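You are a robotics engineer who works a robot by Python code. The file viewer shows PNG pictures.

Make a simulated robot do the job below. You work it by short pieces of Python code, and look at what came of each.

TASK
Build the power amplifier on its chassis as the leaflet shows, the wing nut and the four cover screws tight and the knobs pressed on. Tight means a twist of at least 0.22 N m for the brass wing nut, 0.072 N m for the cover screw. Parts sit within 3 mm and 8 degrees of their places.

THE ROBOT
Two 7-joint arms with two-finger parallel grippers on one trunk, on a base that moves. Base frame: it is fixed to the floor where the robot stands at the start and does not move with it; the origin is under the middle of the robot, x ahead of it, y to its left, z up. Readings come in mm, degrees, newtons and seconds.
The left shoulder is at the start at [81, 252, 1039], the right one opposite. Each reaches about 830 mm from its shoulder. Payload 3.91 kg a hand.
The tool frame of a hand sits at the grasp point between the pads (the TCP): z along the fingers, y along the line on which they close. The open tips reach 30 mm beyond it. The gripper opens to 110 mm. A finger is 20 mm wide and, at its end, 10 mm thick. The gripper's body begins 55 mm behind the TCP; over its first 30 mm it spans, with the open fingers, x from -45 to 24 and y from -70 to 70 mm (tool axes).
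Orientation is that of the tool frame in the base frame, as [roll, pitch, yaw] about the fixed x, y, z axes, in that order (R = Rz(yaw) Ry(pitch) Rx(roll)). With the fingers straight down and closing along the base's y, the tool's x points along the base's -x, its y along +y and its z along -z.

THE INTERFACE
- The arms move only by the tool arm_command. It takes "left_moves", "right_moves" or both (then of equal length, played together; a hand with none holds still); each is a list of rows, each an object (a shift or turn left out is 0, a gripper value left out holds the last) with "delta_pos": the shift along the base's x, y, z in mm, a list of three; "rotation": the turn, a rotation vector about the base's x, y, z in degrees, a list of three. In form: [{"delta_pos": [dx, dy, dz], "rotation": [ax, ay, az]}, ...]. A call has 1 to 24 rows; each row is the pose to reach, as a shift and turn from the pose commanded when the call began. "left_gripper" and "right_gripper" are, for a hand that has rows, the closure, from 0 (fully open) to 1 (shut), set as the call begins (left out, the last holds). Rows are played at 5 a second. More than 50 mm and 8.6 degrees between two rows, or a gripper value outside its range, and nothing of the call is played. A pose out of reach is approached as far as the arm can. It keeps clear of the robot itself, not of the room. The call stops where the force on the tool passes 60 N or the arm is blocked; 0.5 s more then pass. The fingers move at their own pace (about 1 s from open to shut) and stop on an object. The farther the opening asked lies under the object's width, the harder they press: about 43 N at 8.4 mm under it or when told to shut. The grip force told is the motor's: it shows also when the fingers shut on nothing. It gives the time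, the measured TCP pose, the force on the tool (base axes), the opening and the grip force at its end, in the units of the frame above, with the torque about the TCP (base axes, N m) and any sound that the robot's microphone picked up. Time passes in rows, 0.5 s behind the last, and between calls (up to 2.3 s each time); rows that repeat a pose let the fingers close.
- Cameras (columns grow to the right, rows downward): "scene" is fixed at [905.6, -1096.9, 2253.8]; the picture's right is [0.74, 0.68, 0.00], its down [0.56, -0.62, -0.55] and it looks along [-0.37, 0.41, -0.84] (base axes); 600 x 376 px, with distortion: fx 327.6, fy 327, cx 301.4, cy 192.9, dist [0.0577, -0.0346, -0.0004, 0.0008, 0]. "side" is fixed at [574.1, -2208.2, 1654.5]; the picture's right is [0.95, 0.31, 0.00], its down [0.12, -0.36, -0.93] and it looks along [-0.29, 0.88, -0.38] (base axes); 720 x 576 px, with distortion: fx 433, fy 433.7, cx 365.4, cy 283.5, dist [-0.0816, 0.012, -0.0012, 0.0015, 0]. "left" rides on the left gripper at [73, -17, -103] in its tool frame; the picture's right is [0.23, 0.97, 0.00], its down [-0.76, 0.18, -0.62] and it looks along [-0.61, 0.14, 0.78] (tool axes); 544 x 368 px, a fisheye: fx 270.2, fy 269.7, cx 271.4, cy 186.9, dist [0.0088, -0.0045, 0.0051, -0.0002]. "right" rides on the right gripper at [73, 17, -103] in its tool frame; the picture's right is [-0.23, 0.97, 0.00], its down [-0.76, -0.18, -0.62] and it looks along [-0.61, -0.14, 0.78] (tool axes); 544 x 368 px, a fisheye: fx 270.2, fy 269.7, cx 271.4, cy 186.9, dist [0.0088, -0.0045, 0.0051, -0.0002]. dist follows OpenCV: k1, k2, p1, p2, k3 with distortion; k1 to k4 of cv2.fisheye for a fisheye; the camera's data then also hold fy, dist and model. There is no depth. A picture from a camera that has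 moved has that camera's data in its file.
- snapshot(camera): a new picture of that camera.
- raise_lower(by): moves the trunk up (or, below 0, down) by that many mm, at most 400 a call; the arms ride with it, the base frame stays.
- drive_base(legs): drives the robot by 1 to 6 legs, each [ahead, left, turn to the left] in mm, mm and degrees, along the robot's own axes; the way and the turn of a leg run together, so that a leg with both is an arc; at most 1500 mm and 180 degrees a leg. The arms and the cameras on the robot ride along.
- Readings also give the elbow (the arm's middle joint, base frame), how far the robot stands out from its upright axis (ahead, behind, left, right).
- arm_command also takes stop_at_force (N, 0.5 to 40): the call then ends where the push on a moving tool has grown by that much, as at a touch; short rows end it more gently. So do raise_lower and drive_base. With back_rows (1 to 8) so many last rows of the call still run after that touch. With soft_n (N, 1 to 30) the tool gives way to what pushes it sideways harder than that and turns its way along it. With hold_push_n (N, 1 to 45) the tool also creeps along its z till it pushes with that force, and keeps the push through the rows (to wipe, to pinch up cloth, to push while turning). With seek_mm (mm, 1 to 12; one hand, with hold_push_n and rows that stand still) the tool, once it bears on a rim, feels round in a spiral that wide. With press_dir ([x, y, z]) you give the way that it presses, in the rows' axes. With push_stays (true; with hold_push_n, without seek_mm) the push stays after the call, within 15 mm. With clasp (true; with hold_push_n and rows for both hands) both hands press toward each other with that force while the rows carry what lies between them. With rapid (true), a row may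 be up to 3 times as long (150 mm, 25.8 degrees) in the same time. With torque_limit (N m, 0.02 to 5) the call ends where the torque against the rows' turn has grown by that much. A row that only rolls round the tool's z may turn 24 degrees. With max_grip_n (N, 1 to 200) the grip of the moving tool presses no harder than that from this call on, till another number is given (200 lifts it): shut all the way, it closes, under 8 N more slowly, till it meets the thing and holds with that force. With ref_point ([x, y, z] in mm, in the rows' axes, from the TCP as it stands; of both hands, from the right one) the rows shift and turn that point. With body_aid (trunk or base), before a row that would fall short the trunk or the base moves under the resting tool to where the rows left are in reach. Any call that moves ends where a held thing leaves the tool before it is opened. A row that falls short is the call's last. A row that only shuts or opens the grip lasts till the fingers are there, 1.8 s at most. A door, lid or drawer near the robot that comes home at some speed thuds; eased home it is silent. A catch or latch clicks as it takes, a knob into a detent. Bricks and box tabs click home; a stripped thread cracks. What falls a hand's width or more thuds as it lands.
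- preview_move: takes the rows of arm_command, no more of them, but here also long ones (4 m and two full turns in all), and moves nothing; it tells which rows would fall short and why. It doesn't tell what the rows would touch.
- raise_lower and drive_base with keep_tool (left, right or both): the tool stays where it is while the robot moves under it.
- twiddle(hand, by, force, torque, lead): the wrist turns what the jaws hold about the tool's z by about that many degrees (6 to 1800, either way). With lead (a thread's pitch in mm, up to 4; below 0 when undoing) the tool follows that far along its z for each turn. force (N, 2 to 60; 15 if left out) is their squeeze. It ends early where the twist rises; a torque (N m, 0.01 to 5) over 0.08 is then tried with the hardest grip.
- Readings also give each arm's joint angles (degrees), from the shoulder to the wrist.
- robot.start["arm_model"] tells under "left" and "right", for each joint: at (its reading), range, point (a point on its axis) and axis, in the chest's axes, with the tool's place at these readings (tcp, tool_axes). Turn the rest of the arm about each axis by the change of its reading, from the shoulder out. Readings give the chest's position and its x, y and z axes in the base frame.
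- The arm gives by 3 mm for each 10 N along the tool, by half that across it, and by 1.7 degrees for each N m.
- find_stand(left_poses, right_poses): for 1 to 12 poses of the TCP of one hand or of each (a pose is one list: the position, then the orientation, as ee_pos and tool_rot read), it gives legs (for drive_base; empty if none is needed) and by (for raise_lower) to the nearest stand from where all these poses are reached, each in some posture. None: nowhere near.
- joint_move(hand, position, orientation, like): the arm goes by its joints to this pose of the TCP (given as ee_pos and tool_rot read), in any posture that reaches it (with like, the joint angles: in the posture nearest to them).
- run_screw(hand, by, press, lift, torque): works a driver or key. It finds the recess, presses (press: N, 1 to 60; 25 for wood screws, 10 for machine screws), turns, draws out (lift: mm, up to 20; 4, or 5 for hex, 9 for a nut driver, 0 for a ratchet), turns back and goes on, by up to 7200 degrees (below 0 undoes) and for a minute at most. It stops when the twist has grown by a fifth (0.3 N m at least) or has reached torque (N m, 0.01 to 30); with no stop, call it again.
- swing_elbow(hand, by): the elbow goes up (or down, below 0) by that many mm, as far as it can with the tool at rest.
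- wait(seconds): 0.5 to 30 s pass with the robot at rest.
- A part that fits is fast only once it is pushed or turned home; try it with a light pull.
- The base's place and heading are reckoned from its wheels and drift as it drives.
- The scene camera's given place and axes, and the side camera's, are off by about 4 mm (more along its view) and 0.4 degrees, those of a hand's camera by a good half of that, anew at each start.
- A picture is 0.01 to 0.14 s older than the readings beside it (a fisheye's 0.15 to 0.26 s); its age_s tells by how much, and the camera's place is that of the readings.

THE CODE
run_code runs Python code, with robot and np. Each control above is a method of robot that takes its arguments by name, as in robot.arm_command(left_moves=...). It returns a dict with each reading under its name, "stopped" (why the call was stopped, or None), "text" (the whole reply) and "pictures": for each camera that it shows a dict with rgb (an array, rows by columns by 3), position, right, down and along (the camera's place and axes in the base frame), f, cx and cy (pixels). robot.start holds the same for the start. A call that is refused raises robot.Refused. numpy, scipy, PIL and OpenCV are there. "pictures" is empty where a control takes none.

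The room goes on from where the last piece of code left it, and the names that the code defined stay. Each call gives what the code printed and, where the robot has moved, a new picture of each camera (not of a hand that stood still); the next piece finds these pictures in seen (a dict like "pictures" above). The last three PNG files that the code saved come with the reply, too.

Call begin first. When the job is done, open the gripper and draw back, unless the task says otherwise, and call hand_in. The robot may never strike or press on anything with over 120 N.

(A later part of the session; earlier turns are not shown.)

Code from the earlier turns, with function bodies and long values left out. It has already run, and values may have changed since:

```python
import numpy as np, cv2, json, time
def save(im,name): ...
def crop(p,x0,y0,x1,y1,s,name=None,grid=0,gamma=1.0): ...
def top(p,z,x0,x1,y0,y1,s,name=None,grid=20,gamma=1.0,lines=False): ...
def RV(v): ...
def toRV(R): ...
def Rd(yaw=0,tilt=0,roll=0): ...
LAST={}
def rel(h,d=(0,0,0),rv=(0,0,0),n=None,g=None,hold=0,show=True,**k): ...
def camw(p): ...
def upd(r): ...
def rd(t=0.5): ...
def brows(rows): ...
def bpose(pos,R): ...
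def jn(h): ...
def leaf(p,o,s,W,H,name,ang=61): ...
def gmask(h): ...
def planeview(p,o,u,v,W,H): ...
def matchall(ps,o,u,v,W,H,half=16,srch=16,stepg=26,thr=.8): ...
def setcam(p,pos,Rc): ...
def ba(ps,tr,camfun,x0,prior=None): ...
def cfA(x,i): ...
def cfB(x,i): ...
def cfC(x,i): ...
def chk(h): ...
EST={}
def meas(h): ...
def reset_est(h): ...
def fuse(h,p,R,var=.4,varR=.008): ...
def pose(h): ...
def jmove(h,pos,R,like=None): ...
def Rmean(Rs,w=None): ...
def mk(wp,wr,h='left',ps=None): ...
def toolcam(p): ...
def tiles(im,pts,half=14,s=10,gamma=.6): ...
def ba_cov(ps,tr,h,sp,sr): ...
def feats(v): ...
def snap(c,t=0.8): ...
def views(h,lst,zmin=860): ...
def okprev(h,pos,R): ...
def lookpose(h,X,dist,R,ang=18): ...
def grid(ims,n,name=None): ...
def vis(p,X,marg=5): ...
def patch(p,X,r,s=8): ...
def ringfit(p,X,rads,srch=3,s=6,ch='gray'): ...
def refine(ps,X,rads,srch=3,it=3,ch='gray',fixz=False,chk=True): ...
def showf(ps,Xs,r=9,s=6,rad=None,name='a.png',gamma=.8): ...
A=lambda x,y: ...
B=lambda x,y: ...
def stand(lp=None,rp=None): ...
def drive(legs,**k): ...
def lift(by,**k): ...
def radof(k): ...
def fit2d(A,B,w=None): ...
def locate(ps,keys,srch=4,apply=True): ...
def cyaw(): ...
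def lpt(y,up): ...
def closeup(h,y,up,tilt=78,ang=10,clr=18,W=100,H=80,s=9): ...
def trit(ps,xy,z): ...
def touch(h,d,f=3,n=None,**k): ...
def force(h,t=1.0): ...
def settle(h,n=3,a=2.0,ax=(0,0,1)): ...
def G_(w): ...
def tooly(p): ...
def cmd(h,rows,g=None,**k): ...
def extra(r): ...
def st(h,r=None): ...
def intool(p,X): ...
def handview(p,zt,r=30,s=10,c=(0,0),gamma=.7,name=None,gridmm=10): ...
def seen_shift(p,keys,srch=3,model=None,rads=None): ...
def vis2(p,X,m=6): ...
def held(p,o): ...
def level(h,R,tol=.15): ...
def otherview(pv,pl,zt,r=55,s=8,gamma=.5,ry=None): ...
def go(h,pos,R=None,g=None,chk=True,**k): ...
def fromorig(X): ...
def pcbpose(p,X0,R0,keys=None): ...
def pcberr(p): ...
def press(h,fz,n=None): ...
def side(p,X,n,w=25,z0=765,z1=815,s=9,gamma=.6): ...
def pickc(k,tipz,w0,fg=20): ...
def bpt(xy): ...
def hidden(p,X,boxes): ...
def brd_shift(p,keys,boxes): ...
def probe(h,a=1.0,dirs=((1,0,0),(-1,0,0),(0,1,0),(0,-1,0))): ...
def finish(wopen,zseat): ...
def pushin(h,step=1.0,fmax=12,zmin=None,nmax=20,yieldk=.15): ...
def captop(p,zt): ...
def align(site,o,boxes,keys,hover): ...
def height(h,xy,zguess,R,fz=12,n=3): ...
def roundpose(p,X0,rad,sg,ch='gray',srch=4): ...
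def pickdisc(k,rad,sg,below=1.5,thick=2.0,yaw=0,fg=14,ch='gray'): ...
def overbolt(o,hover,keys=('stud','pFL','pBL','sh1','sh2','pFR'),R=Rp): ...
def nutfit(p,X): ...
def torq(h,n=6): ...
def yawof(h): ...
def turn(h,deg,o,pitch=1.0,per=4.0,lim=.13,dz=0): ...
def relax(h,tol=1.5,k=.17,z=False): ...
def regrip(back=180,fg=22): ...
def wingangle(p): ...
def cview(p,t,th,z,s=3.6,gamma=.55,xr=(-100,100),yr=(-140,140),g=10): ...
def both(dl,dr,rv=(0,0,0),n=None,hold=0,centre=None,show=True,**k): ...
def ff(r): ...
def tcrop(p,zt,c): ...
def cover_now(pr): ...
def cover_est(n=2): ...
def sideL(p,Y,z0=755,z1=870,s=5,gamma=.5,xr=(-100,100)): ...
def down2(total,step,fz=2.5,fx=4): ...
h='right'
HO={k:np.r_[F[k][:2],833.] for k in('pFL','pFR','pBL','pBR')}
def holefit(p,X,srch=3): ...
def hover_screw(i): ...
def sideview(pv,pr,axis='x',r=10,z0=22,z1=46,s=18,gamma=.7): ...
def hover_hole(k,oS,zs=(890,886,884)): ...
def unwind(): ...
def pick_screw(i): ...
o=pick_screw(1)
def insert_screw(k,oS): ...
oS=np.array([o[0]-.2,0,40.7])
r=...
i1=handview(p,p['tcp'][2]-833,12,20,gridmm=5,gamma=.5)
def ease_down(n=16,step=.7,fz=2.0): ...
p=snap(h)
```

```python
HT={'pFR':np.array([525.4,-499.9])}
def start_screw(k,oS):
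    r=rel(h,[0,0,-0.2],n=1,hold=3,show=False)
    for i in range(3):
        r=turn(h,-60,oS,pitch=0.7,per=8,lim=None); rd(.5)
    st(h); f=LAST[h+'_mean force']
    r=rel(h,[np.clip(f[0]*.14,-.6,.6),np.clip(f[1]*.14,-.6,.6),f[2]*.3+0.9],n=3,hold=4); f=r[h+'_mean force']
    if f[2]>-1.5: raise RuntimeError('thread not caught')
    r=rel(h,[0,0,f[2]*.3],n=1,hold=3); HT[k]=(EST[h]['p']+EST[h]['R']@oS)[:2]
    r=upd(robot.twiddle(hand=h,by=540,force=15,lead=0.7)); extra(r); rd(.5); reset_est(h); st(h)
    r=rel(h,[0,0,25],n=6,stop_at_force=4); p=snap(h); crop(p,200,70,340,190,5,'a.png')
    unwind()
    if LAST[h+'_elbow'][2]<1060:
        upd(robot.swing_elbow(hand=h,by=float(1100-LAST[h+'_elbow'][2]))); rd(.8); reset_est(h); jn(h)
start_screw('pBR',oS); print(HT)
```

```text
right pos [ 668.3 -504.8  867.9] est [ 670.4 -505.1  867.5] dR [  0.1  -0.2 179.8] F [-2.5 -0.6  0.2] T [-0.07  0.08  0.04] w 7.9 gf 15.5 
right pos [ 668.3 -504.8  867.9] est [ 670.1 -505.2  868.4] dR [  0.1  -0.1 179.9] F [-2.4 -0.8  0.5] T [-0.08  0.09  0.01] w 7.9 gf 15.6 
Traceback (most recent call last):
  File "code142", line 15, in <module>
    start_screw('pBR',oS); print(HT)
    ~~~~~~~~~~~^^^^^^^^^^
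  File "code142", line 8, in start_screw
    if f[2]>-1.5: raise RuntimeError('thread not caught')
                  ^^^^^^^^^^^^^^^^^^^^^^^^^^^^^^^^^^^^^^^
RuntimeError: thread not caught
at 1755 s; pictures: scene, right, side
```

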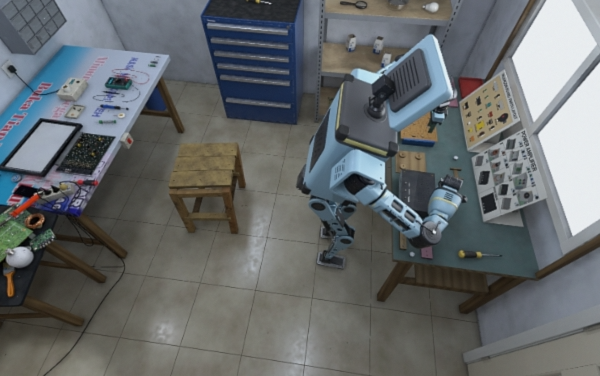

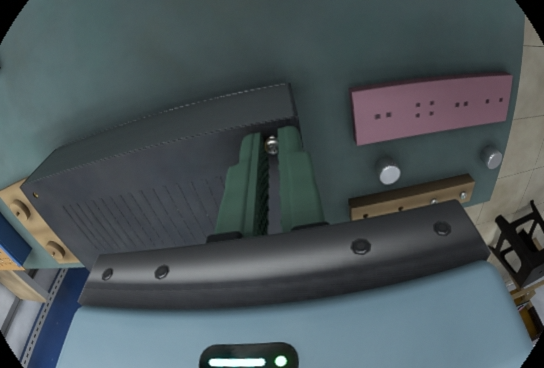

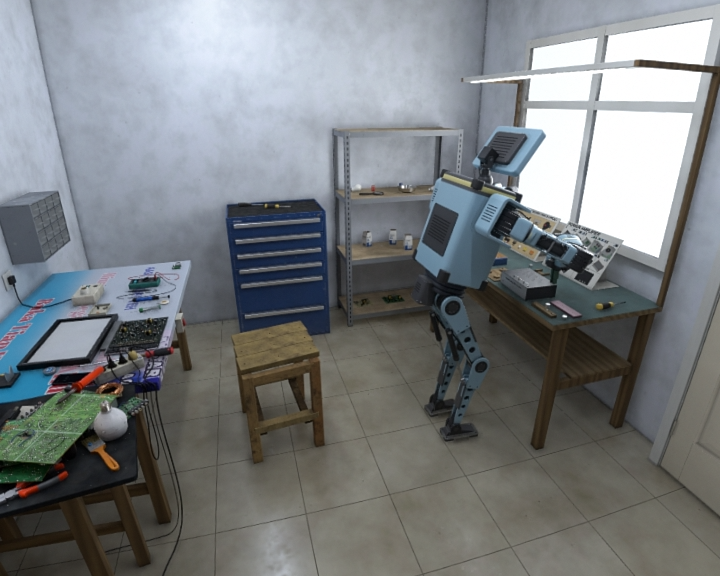

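```python
jn(h); print(r['text'] if 0 else '')
r=rel(h,[-0.3,0,0.8],n=1,hold=4); extra(r); jn(h)
p=snap(h); handview(p,26.5,12,20,gridmm=5,name='a.png',gamma=.5)
```

```text
right joints [80.4, 27.9, -80.6, 98.7, -114.4, 89.9, 69.3] elbow [ 533.35 -782.65 1072.3 ]

right pos [ 668.3 -504.8  868. ] est [ 669.8 -505.2  869.2] dR [  0.1   0.  179.9] F [-0.5  0.3 -2.9] T [0.03 0.01 0.01] w 8.0 gf 15.7 
right joints [80.4, 28.0, -80.6, 99.0, -114.5, 89.8, 69.3] elbow [ 532.65 -781.35 1070.2 ]
at 1756 s; pictures: scene, side, a.png
```

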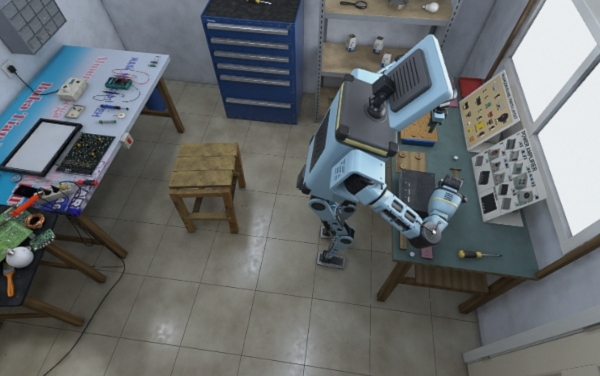

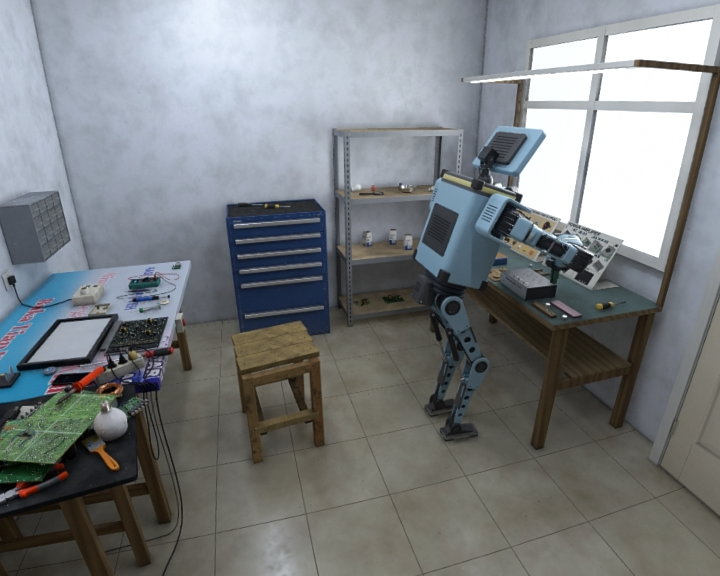

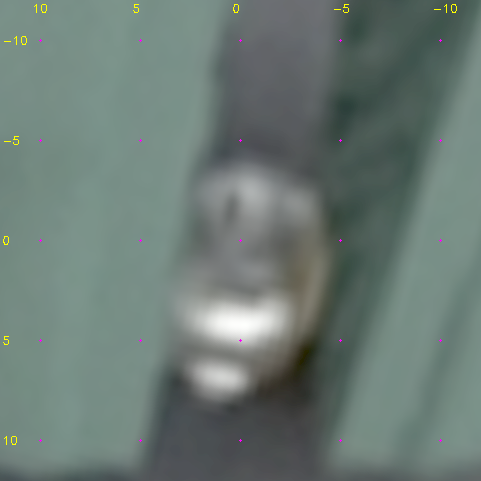

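```python
def finish_screw(k,oS,f):
    r=rel(h,[0,0,f[2]*.3],n=1,hold=3); HT[k]=(EST[h]['p']+EST[h]['R']@oS)[:2]
    r=upd(robot.twiddle(hand=h,by=540,force=15,lead=0.7)); extra(r); rd(.5); reset_est(h); st(h)
    r=rel(h,[0,0,25],n=6,stop_at_force=4); p=snap(h); crop(p,200,70,340,190,5,'b.png')
    unwind()
    if LAST[h+'_elbow'][2]<1060:
        upd(robot.swing_elbow(hand=h,by=float(1100-LAST[h+'_elbow'][2]))); rd(.8); reset_est(h); jn(h)
def start_screw(k,oS):
    r=rel(h,[0,0,-0.2],n=1,hold=3,show=False)
    for i in range(3):
        r=turn(h,-60,oS,pitch=0.7,per=8,lim=None); rd(.5)
    st(h); f=LAST[h+'_mean force']
    for i in range(3):
        r=rel(h,[np.clip(f[0]*.14,-.6,.6),np.clip(f[1]*.14,-.6,.6),max(f[2],0)*.3+0.7],n=1,hold=4); f=r[h+'_mean force']
        if f[2]<-1.7: break
    else: raise RuntimeError('thread not caught')
    finish_screw(k,oS,f)
finish_screw('pBR',oS,[0,0,-2.9])
o=pick_screw(2)
```

```text
right pos [ 668.3 -504.8  868. ] est [ 669.8 -505.2  868.4] dR [  0.1   0.  179.9] F [-0.6 -0.1 -1.4] T [-0.02  0.01 -0.02] w 8.0 gf 15.3 
  >> fingers rolled: 540.0
  >> strokes: 5
right pos [ 669.7 -505.4  865.7] est [ 669.7 -505.4  865.7] dR [ -0.1  -0.2 179.2] F [-0.2 -0.1  0.2] T [-0.02 -0.02 -0.01] w 15.8 gf 0.0 
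right pos [ 668.6 -506.4  892.6] est [ 669.1 -505.9  891.7] dR [ -0.1  -0.2 179.2] F [-0.8  0.5  0.4] T [-0.01  0.01 -0.05] w 15.8 gf 0.1 
right joints [91.6, 29.6, -88.9, 102.0, -105.4, 85.9, -106.5] elbow [ 550.75 -790.05 1121.4 ]
screw [-0.64  0.09  0.  ] in tool [ 1.13  0.35 41.83]
screw [-0.96  0.23  0.  ] in tool [ 1.2   0.31 35.71]
right pos [ 532.9 -652.5  807.1] est [ 532.3 -653.5  806.7] dR [-0.2  0.3  0.2] F [-0.1 -0.1  0.4] T [-0.01  0.03 -0.01] w 7.8 gf 21.4 
head in tool [ 0.62  0.07 26.5 ]
at 1820 s; pictures: scene, right, side, b.png, a.png
```

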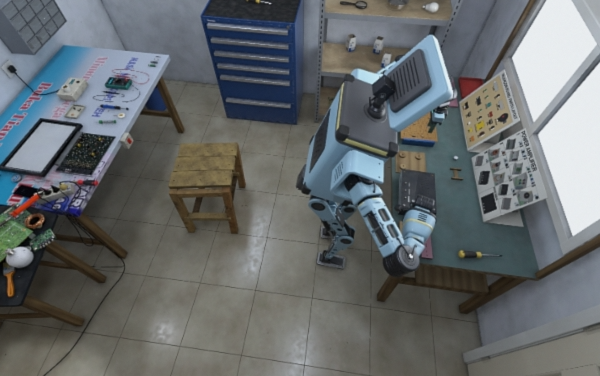

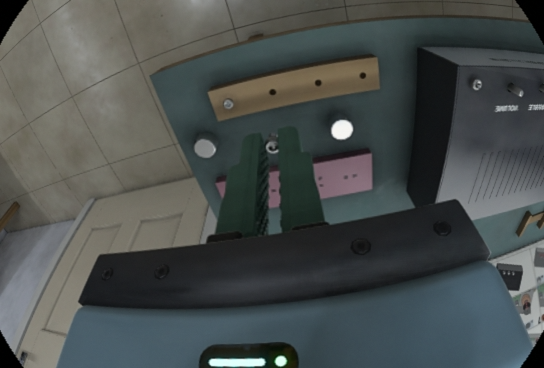

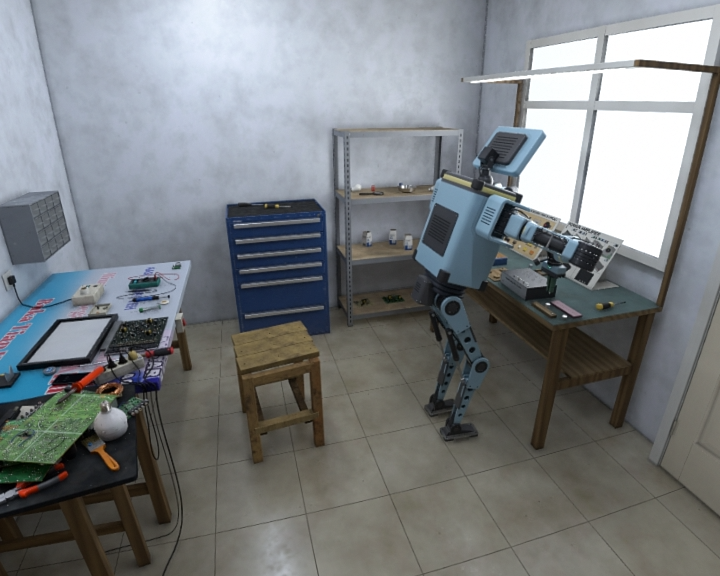

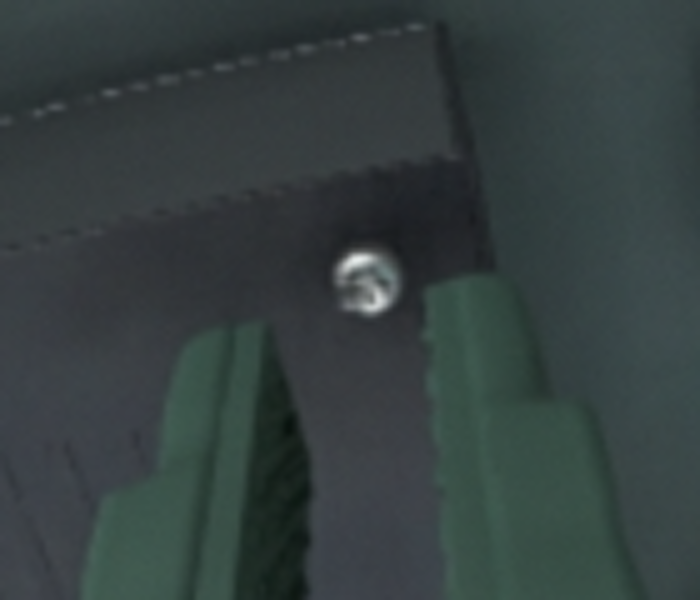

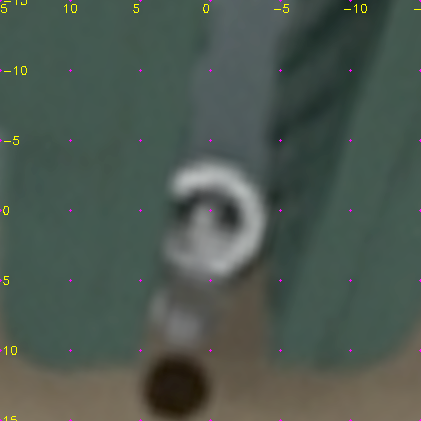

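```python
go('left',[600,30,1030],Rd(0))
def insert_screw(k,oS):
    X=HO[k].copy(); R=Rd(0); off=R@oS
    go(h,[X[0]-off[0],X[1]-off[1],897],R); level(h,R); E=[];E0=[]
    for z in(891,888,885):
        p_=pose(h)[0]; go(h,[p_[0],p_[1],z],None); p=snap(h); Y=holefit(p,X,2.5); E.append((held(p,oS)-Y)[:2]); E0.append((held(p,oS)-X)[:2])
    print('err',np.round(E,1),np.round(E0,1)); e=.4*(np.mean(E,0)+[0,.5])+.6*np.mean(E0,0)
    rel(h,[-e[0],-e[1],-9.5],n=5,hold=2,show=False)
    p=snap(h); im=handview(p,p['tcp'][2]-833,12,20,gridmm=5,gamma=.5)
    ease_down(14)
    p=snap(h); print('tip',held(p,oS),LAST[h+'_mean force'])
    grid([im,handview(p,p['tcp'][2]-833,12,20,gridmm=5,gamma=.5)],2,'a.png'); return held(p,oS)
oS=np.array([o[0]-.2,0,40.7])
tp=insert_screw('pBL',oS)
```

```text
err [[ 0.2 -0.4]
 [ 0.1 -0.4]
 [ 0.3 -0.4]] [[0.3 0.5]
 [0.7 0. ]
 [0.8 0.1]]
z 874.9 [-0.1 -0.1 -0.3]
z 874.2 [ 0.3  0.1 -0.2]
z 873.5 [-0.2 -0.2 -0.4]
z 872.7 [ 0.1 -0.   0.1]
z 872.0 [-0.2  0.   0.2]
z 871.3 [ 0.3  0.  -0. ]
z 870.6 [-0.   0.  -0.7]
z 869.8 [ 0.9 -0.2 -0.4]
z 869.1 [ 0.3  0.  -0.2]
z 868.4 [ 0.9 -0.  -1.1]
z 867.7 [0.2 0.3 0. ]
z 867.0 [-0.6 -0.4  2.7]
tip [ 676.94 -289.12  827.46] [-0.   -0.37  2.64]
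at 1845 s; pictures: scene, right, left, side, a.png
```

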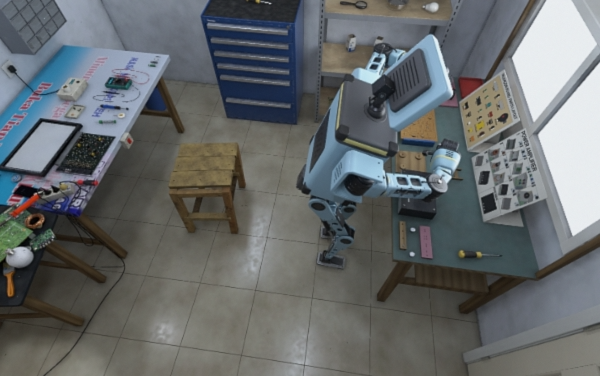

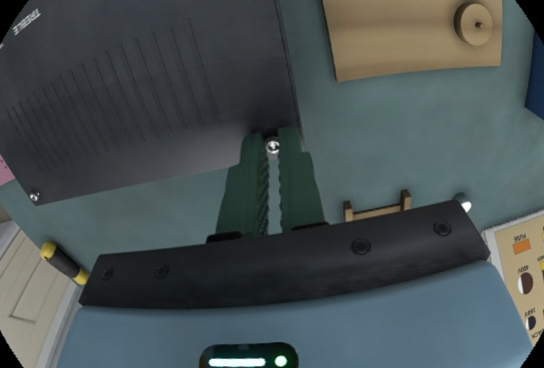

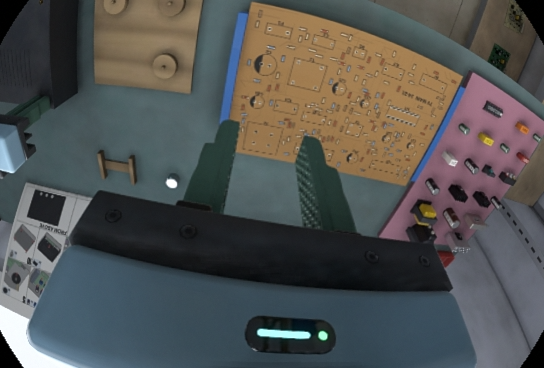

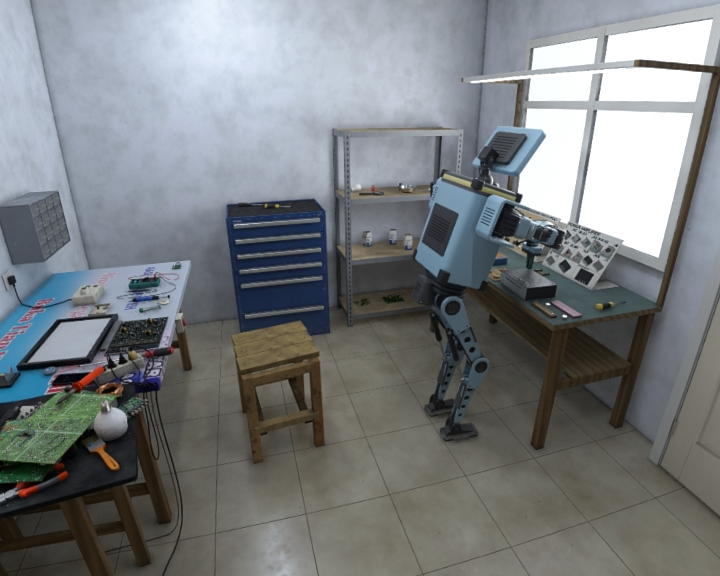

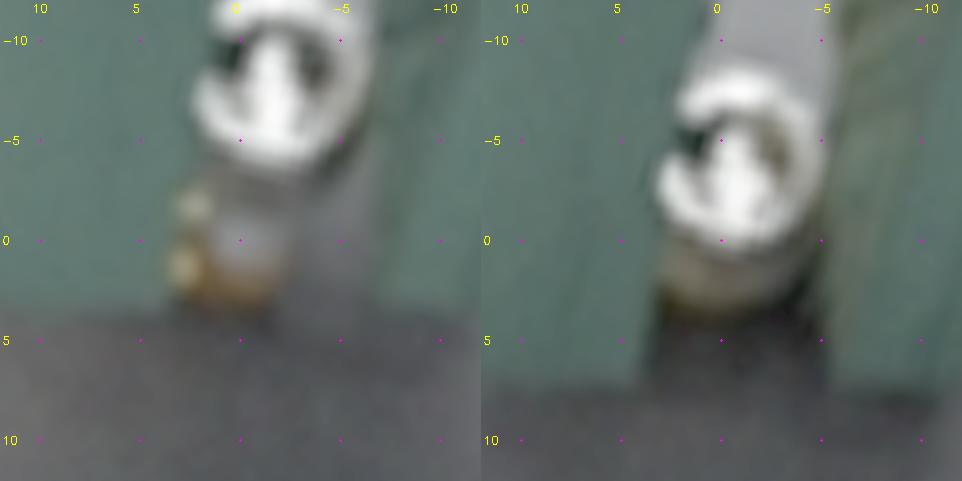

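```python
jn(h); ok,t=okprev(h,None,Rd(-179)); print(ok,t[:200])
start_screw('pBL',oS)
go(h,[560,-560,905],Rd(0))
o=pick_screw(3)
```

```text
right joints [88.8, -8.6, -91.0, 63.7, -108.0, 83.6, -106.1] elbow [ 565.48 -572.42 1105.3 ]
True every row is in reach
right pos [ 676.3 -289.2  868.8] est [ 676.5 -289.3  867.2] dR [   0.1    0.1 -180. ] F [ 0.4 -0.6  2.5] T [-0.02 -0.01 -0.02] w 7.8 gf 21.5 
right pos [ 676.3 -289.2  868.9] est [ 676.6 -289.3  868.7] dR [   0.1    0.  -179.9] F [-0.2  0.2  0. ] T [ 0.02 -0.02  0.  ] w 7.8 gf 22.0 
right pos [ 676.3 -289.2  868.9] est [ 676.6 -289.3  869.4] dR [   0.1    0.  -179.9] F [-0.2  0.3 -3. ] T [0.02 0.03 0.02] w 7.8 gf 21.6 
right pos [ 676.3 -289.2  868.9] est [ 676.6 -289.3  868.5] dR [   0.1    0.  -179.9] F [-0.2 -0.2 -0.7] T [-0.03  0.02 -0.01] w 7.8 gf 21.9 
  >> fingers rolled: 540.0
  >> strokes: 5
right pos [ 676.7 -290.   866.2] est [ 676.7 -290.   866.2] dR [  -0.1   -0.1 -179.3] F [ 0.  -0.4 -0.1] T [-0.02 -0.02  0.01] w 14.8 gf 0.0 
right pos [ 675.4 -290.   891.2] est [ 676.1 -290.   891.2] dR [  -0.1   -0.1 -179.3] F [ 0.7  0.6 -0.2] T [ 0.04 -0.01 -0.01] w 14.8 gf 0.0 
right joints [96.5, -7.7, -95.2, 67.5, -99.4, 82.3, -103.7] elbow [ 579.3  -579.26 1140.6 ]
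screw [-1.09 -0.01  0.  ] in tool [ 1.19 -0.07 41.47]
screw [-0.75 -0.22  0.  ] in tool [ 1.23 -0.08 35.4 ]
right pos [ 531.6 -693.1  807.2] est [ 532.4 -693.6  806.7] dR [-0.  -0.3 -0.1] F [-0.1  0.1  0.1] T [-0.02 -0.01 -0.02] w 8.1 gf 15.6 
head in tool [ 0.31  0.1  26.5 ]
at 1921 s; pictures: scene, right, side, b.png, a.png
```

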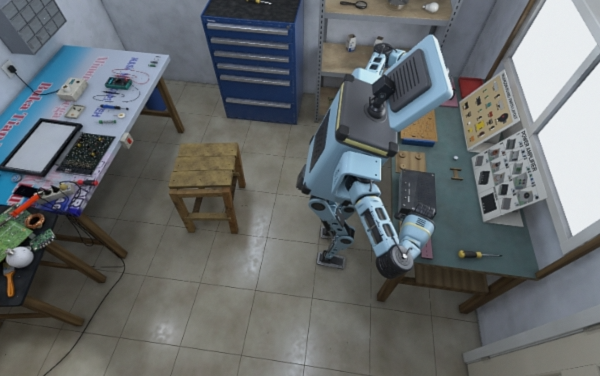

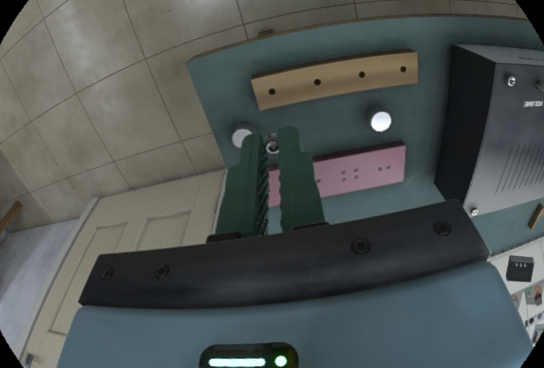

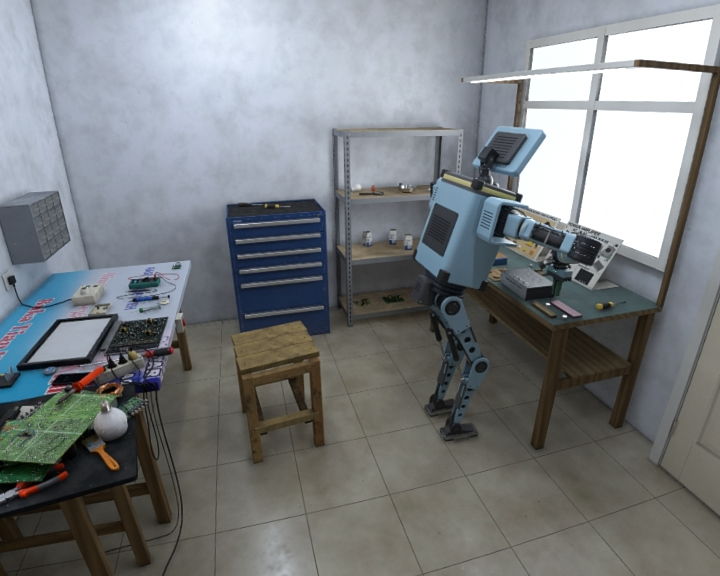

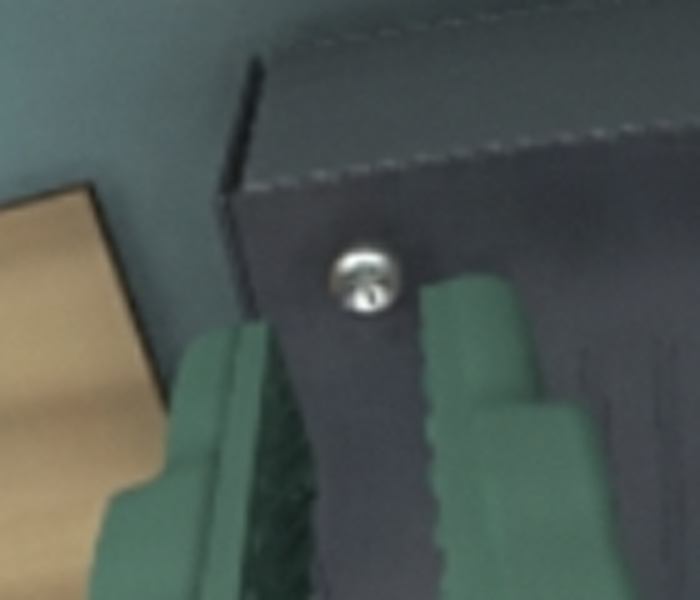

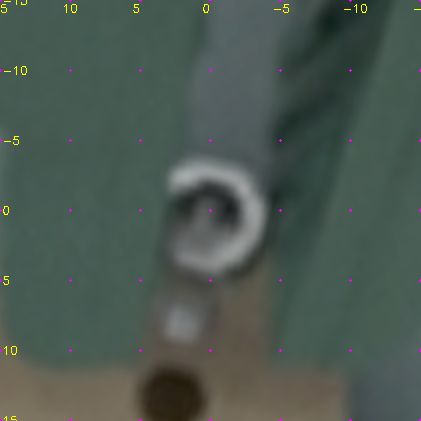

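```python
go(h,[590,-560,910],Rd(0)); go(h,[590,-300,910],Rd(0))
oS=np.array([o[0]-.2,0,40.7])
tp=insert_screw('pFL',oS)
if tp[2]<828.5:
    ok,t=okprev(h,None,Rd(-179)); print(ok,t[:200])
    if ok: start_screw('pFL',oS)
print(HT)
```

```text
err [[ 0.2 -0. ]
 [ 0.6 -0.2]
 [ 0.5 -0.1]] [[ 0.4 -0.2]
 [ 0.5 -0.2]
 [ 0.6 -0.1]]
z 874.7 [-0.   0.1 -0.1]
z 874.0 [-0.1 -0.2  0.1]
z 873.3 [ 0.1 -0.4 -0.2]
z 872.6 [-0.1  0.2  0. ]
z 871.9 [-0.1 -0.   0.1]
z 871.3 [-0.3 -0.2 -0. ]
z 870.6 [-0.   0.3  0.2]
z 869.9 [-0.  -0.2  0.2]
z 869.1 [ 0.4 -0.2 -0.7]
z 868.4 [ 0.3 -0.7 -0.3]
z 867.7 [ 0.5 -0.3  2.6]
tip [ 533.49 -284.2   827.61] [-0.05 -0.34  2.49]
True every row is in reach
right pos [ 532.2 -284.2  867. ] est [ 533.1 -284.   867.2] dR [   0.2   -0.  -179.7] F [ 0.2 -0.5  3.1] T [-0.05 -0.02  0.  ] w 8.1 gf 16.4 
right pos [ 532.2 -284.2  867. ] est [ 533.1 -284.1  868.8] dR [   0.3    0.  -179.7] F [0.4 0.3 0. ] T [0.04 0.04 0.01] w 8.1 gf 15.8 
right pos [ 532.2 -284.2  867.1] est [ 533.1 -284.1  869.5] dR [   0.3    0.  -179.7] F [-0.3  0.2 -3.2] T [ 0.02 -0.01 -0.05] w 8.1 gf 16.0 
right pos [ 532.2 -284.2  867.1] est [ 533.1 -284.1  868.6] dR [   0.3    0.  -179.7] F [-0.5 -0.  -3.5] T [0.04 0.02 0.01] w 8.1 gf 15.9 
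  >> fingers rolled: 540.0
  >> strokes: 4
right pos [ 533.  -284.4  866.3] est [ 533.  -284.4  866.3] dR [  0.7   0.1 179.7] F [-0.1 -0.5 -0.1] T [-0.02  0.02 -0.01] w 15.8 gf 0.1 
right pos [ 532.9 -283.7  891.4] est [ 533.  -284.   891.4] dR [  0.6   0.1 179.8] F [-1.  -0.1 -0.3] T [0.02 0.03 0.  ] w 15.8 gf 0.1 
right joints [97.4, -6.5, -100.2, 96.0, -101.9, 82.3, -75.4] elbow [ 581.48 -588.49 1142.7 ]
{'pFR': array([ 525.4, -499.9]), 'pBR': array([ 669.32, -505.18]), 'pBL': array([ 677. , -289.3]), 'pFL': array([ 533.22, -284.21])}
at 2000 s; pictures: scene, right, side, a.png, b.png
```

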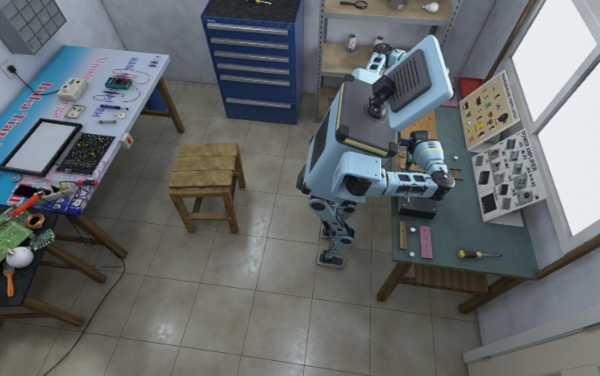

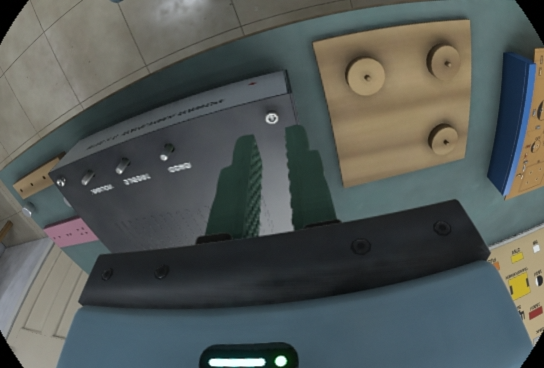

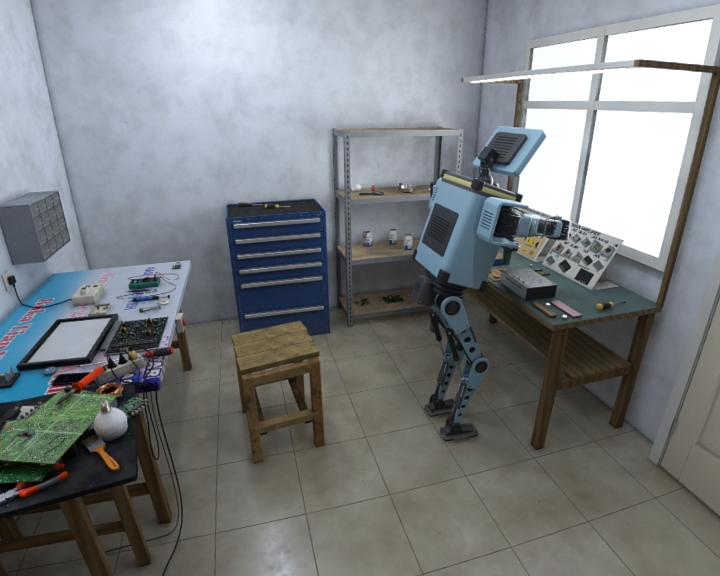

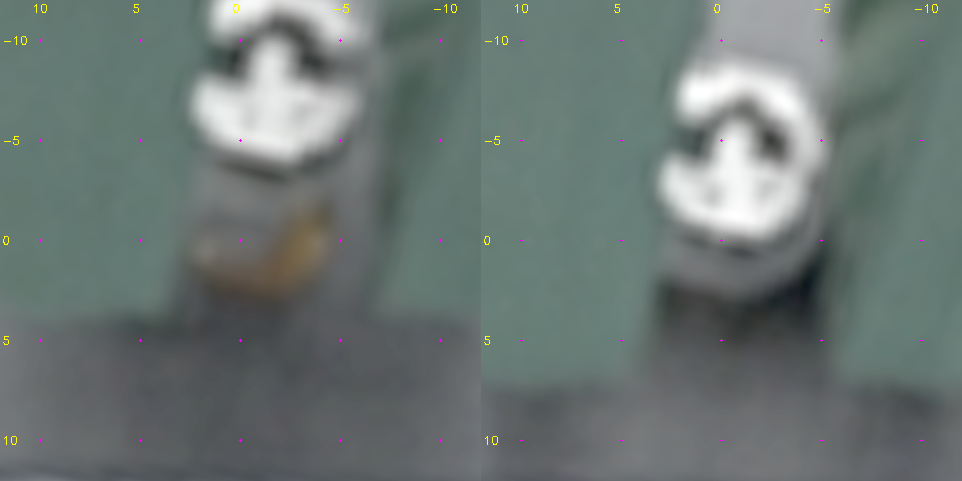

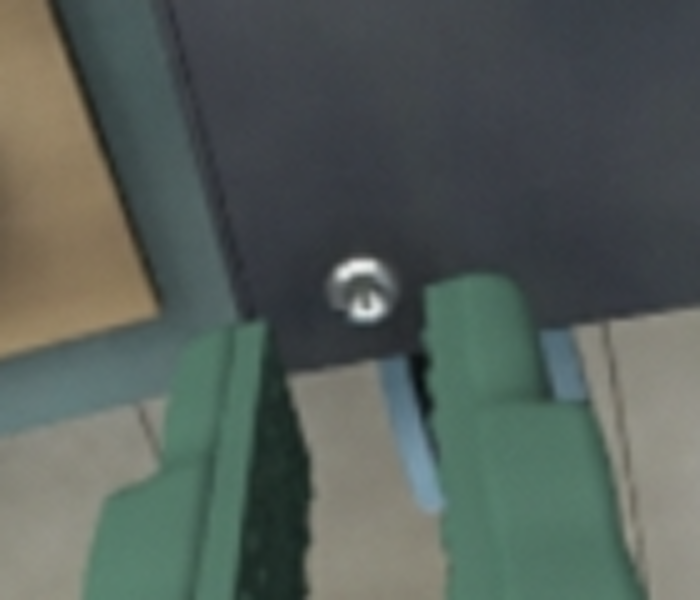

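```python
go(h,[620,-560,940],Rd(0),g=G_(100))
cD=fromorig([850,-687,777]); print(cD)
VD=views(h,[(cD+[-30,0,0],230,0,-17,0),(cD+[40,0,0],240,0,10,0),(cD+[0,0,0],230,-90,-17,0),(cD+[0,0,0],230,-90,15,0)],zmin=830)
grid([p['rgb'] for p in VD],2,'b.png')
ims=[np.rot90(top(p,777,750,1020,-725,-645,4.2,grid=10,gamma=.8),-1) for p in VD]
grid([np.ascontiguousarray(i) for i in ims],1,'a.png')
```

```text
[ 852.79 -690.72  777.  ]
skip [ 822.79 -690.72  777.  ] 0 -17 [ 862.49 -707.72  887.16] 858.4683330121566 right hand would fall short: row 4 (row 4: joint 7 at its end (1 is at the shoulder); short by 31.0 mm and 2.0 degrees; the last pose is in reach with the trunk moved by -100.0 mm; with body_aid the r
at 2012 s; pictures: scene, right, side, b.png, a.png
```

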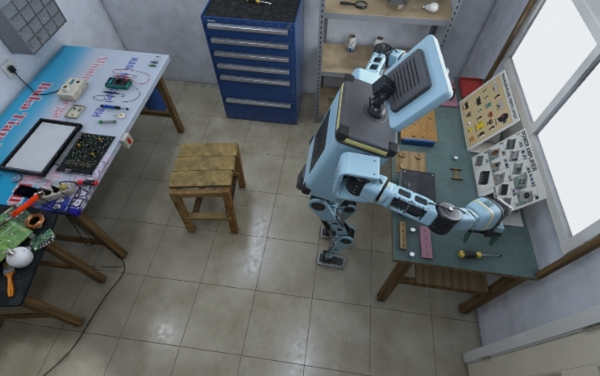

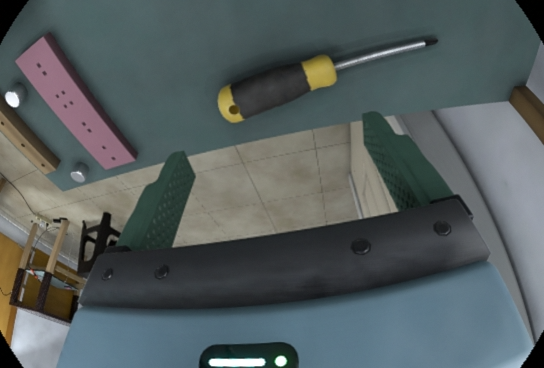

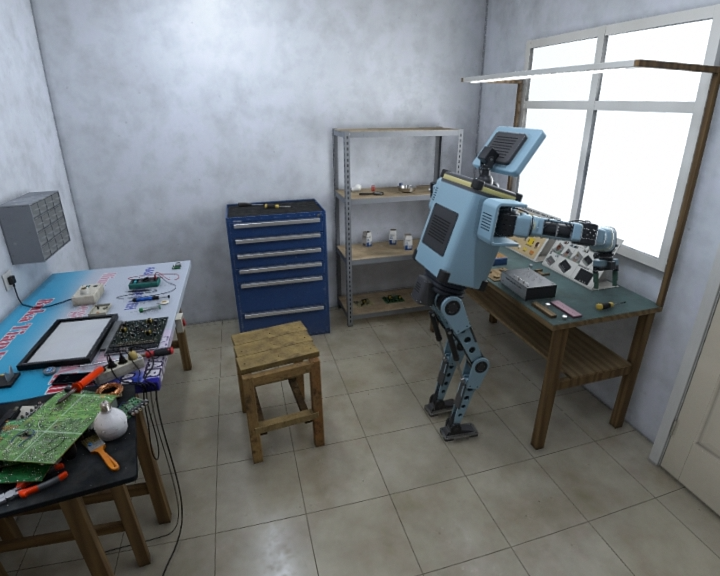

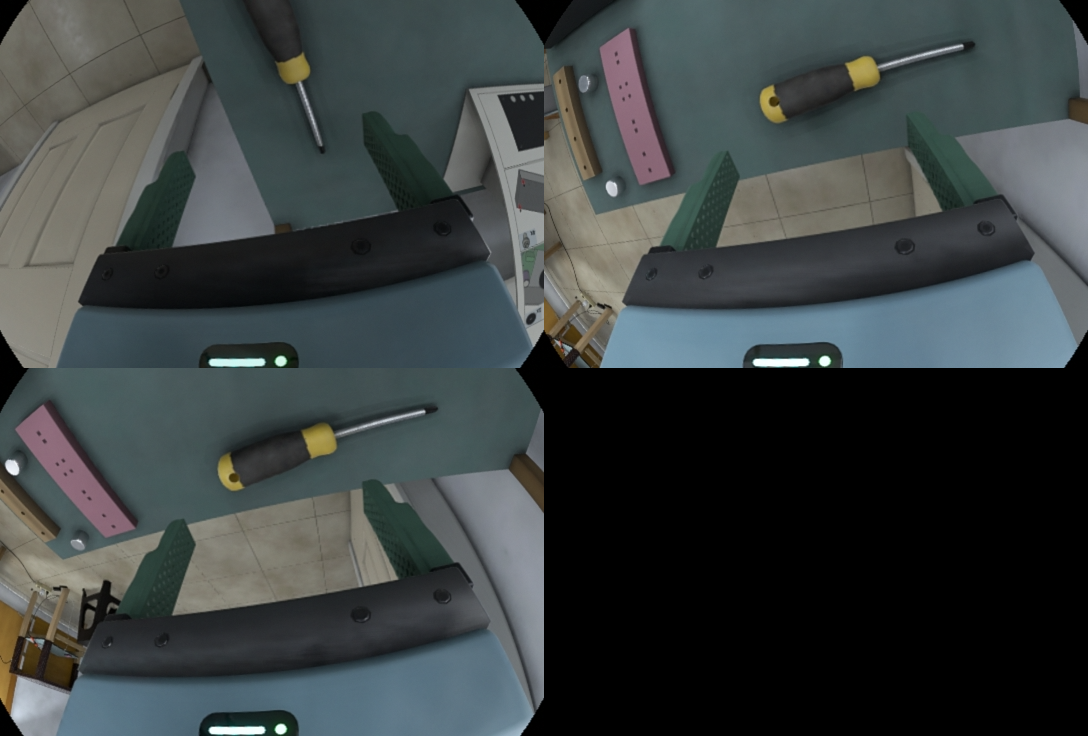

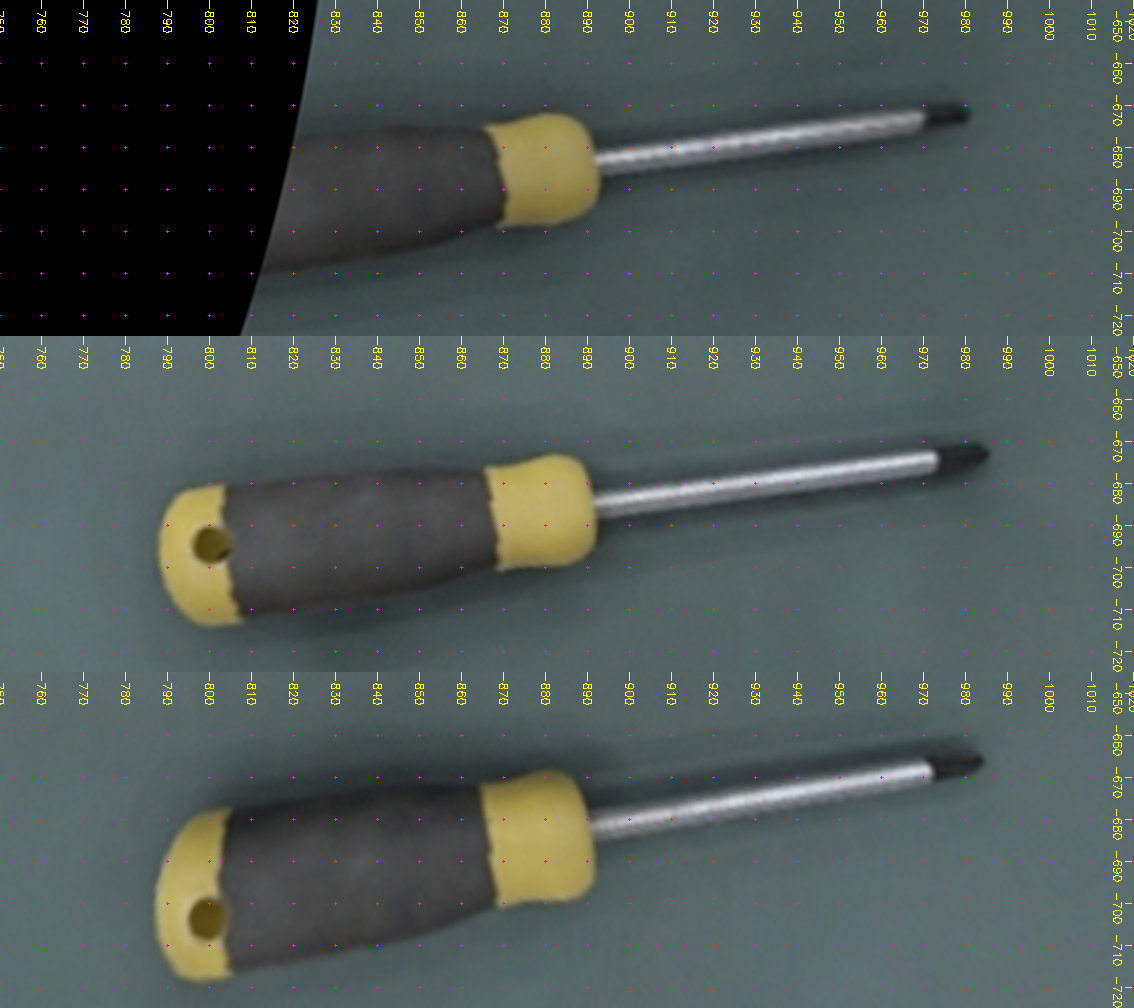

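```python
tipD,_=trit(VD,[(981.2,-672),(985.8,-673.2),(984.5,-666.2)],777); print(tipD,_)
colD,_=trit(VD,[(892.5,-683),(892,-685.3),(891.5,-681.7)],777); print(colD,_)
midD,_=trit(VD,[None,(840,-692.2),(840,-692.3)],777); print(midD,_)
aD=(tipD-colD)/np.linalg.norm(tipD-colD); print(aD,np.degrees(np.arctan2(aD[1],aD[0])),np.degrees(np.arcsin(aD[2])), np.linalg.norm(tipD-colD))
buttD=colD-aD*104; print(buttD)
go(h,[760,-680,930],Rd(-45))
g=buttD+aD*76
for yaw,tilt in((7,0),(7,10),(7,20),(-173,0),(-173,-10),(-173,-20)):
    R=Rd(yaw,tilt); T=g-R[:,2]*18
    if yaw<-100:
        rows=[dict(delta_pos=[0,0,0],rotation=[0,0,-45])]; p0,R0=pose(h); rows.append(dict(delta_pos=list(T-p0),rotation=list(toRV(R@R0.T))))
        t=robot.preview_move(right_moves=brows(rows))['text']
    else: t=okprev(h,T,R)[1]
    print(yaw,tilt,T.round(0),t[:260])
print(robot.start['arm_model']['right'])
```

```text
[ 992.29 -671.85  765.45] [-0.72  0.4  -0.29 -0.5   0.04 -0.11]
[ 892.7  -683.86  774.34] [-1.31 -0.92 -0.04 -1.63  0.86  0.52]
[ 840.01 -692.2   777.16] [ 0. -0. -0.  0.]
[ 0.99  0.12 -0.09] 6.8790529199185455 -5.062434341118164 100.70409457425603
[ 789.85 -696.27  783.51]
7 0 [ 865. -687.  795.] right hand would fall short: row 5 (row 5: joint 7 at its end (1 is at the shoulder); short by 10.0 mm and 3.0 degrees; the last pose is in reach with the trunk moved by -100.0 mm; with body_aid the robot looks for a place from which the rows are in reach)
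7 10 [ 862. -688.  795.] every row is in reach
7 20 [ 859. -688.  794.] every row is in reach
-173 0 [ 865. -687.  795.] every row is in reach
-173 -10 [ 862. -688.  795.] every row is in reach
-173 -20 [ 859. -688.  794.] every row is in reach
{'at': [132.94, 36.46, -55.53, 127.68, -57.01, 115.16, -78.84], 'range': [[-66.0, 170.0], [-23.0, 147.0], [-147.0, 147.0], [2.0, 144.0], [-164.0, 164.0], [-115.0, 115.0], [-172.0, 172.0]], 'point': [[20.0, -182.0, 0.0], [20.0, -252.0, 0.0], [78.8, -311.3, 54.7], [215.1, -429.9, 204.8], [191.1, -344.5, 256.8], [111.5, -159.0, 310.5], [142.0, -159.0, 264.7]], 'axis': [[0.0, -1.0, 0.0], [0.6813, 0.0, -0.732], [0.5888, -0.5942, 0.5479], [-0.8078, -0.4553, 0.3743], [-0.3813, 0.888, 0.2571], [-0.8169, -0.1934, -0.5435], [0.5539, 0.0001, -0.8326]], 'slides': [False, False, False, False, False, False, False], 'tcp': [216.7, -159.0, 152.3], 'tool_axes': [[-0.8326, 0.0002, -0.5539], [0.0001, 1.0, 0.0001], [0.5539, 0.0001, -0.8326]]}
at 2014 s; pictures: scene, right, side
```

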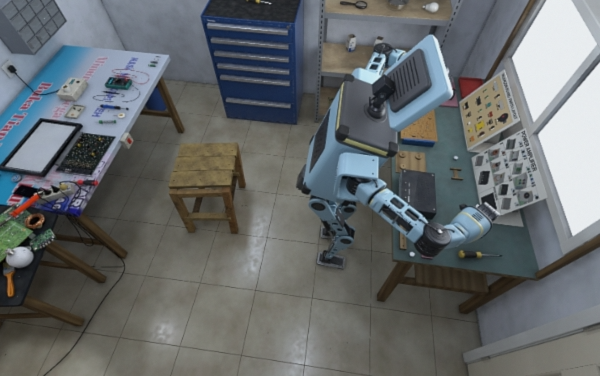

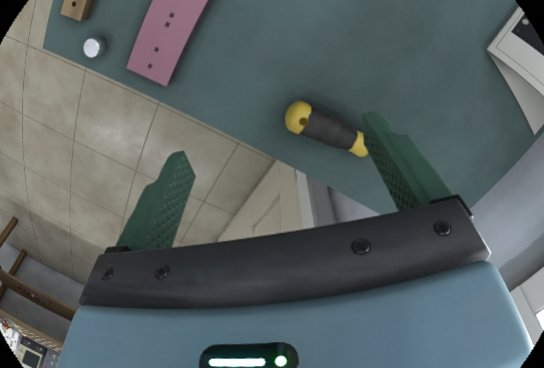

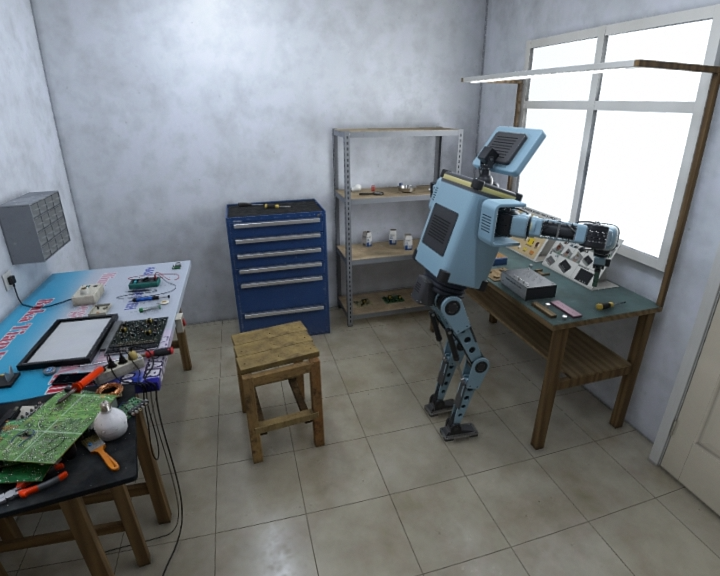

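```python
go(h,[700,-660,1020],Rd(-20),g=G_(64))
go('left',[600,-50,1080],Rd(0))
lift(-100)
aD=RV([0,0,6.9])@RV([0,4.5,0])@np.array([1.,0,0]); buttD=np.array([840,-691.2,777.5])-aD*51.5; print(buttD,buttD+aD*204.5)
sG=72; gD=buttD+aD*sG; RG=Rd(6.9,-4.5); TG=gD-RG[:,2]*17; print(TG,okprev(h,TG,RG))
go(h,TG-RG[:,2]*50,RG); p=snap(h); jn(h)
handview(p,67,130,4,name='a.png',gridmm=10)
```

```text
chest [ 271.21 -401.62 1109.9 ] None
[ 789.03 -697.37  781.54] [ 991.42 -672.88  765.5 ]
[ 861.61 -688.58  792.84] (True, 'every row is in reach')
right joints [106.0, 29.3, -74.0, 56.0, -103.6, 95.1, -161.8] elbow [ 585.49 -788.77 1035.4 ]
at 2024 s; pictures: scene, right, left, side, a.png
```

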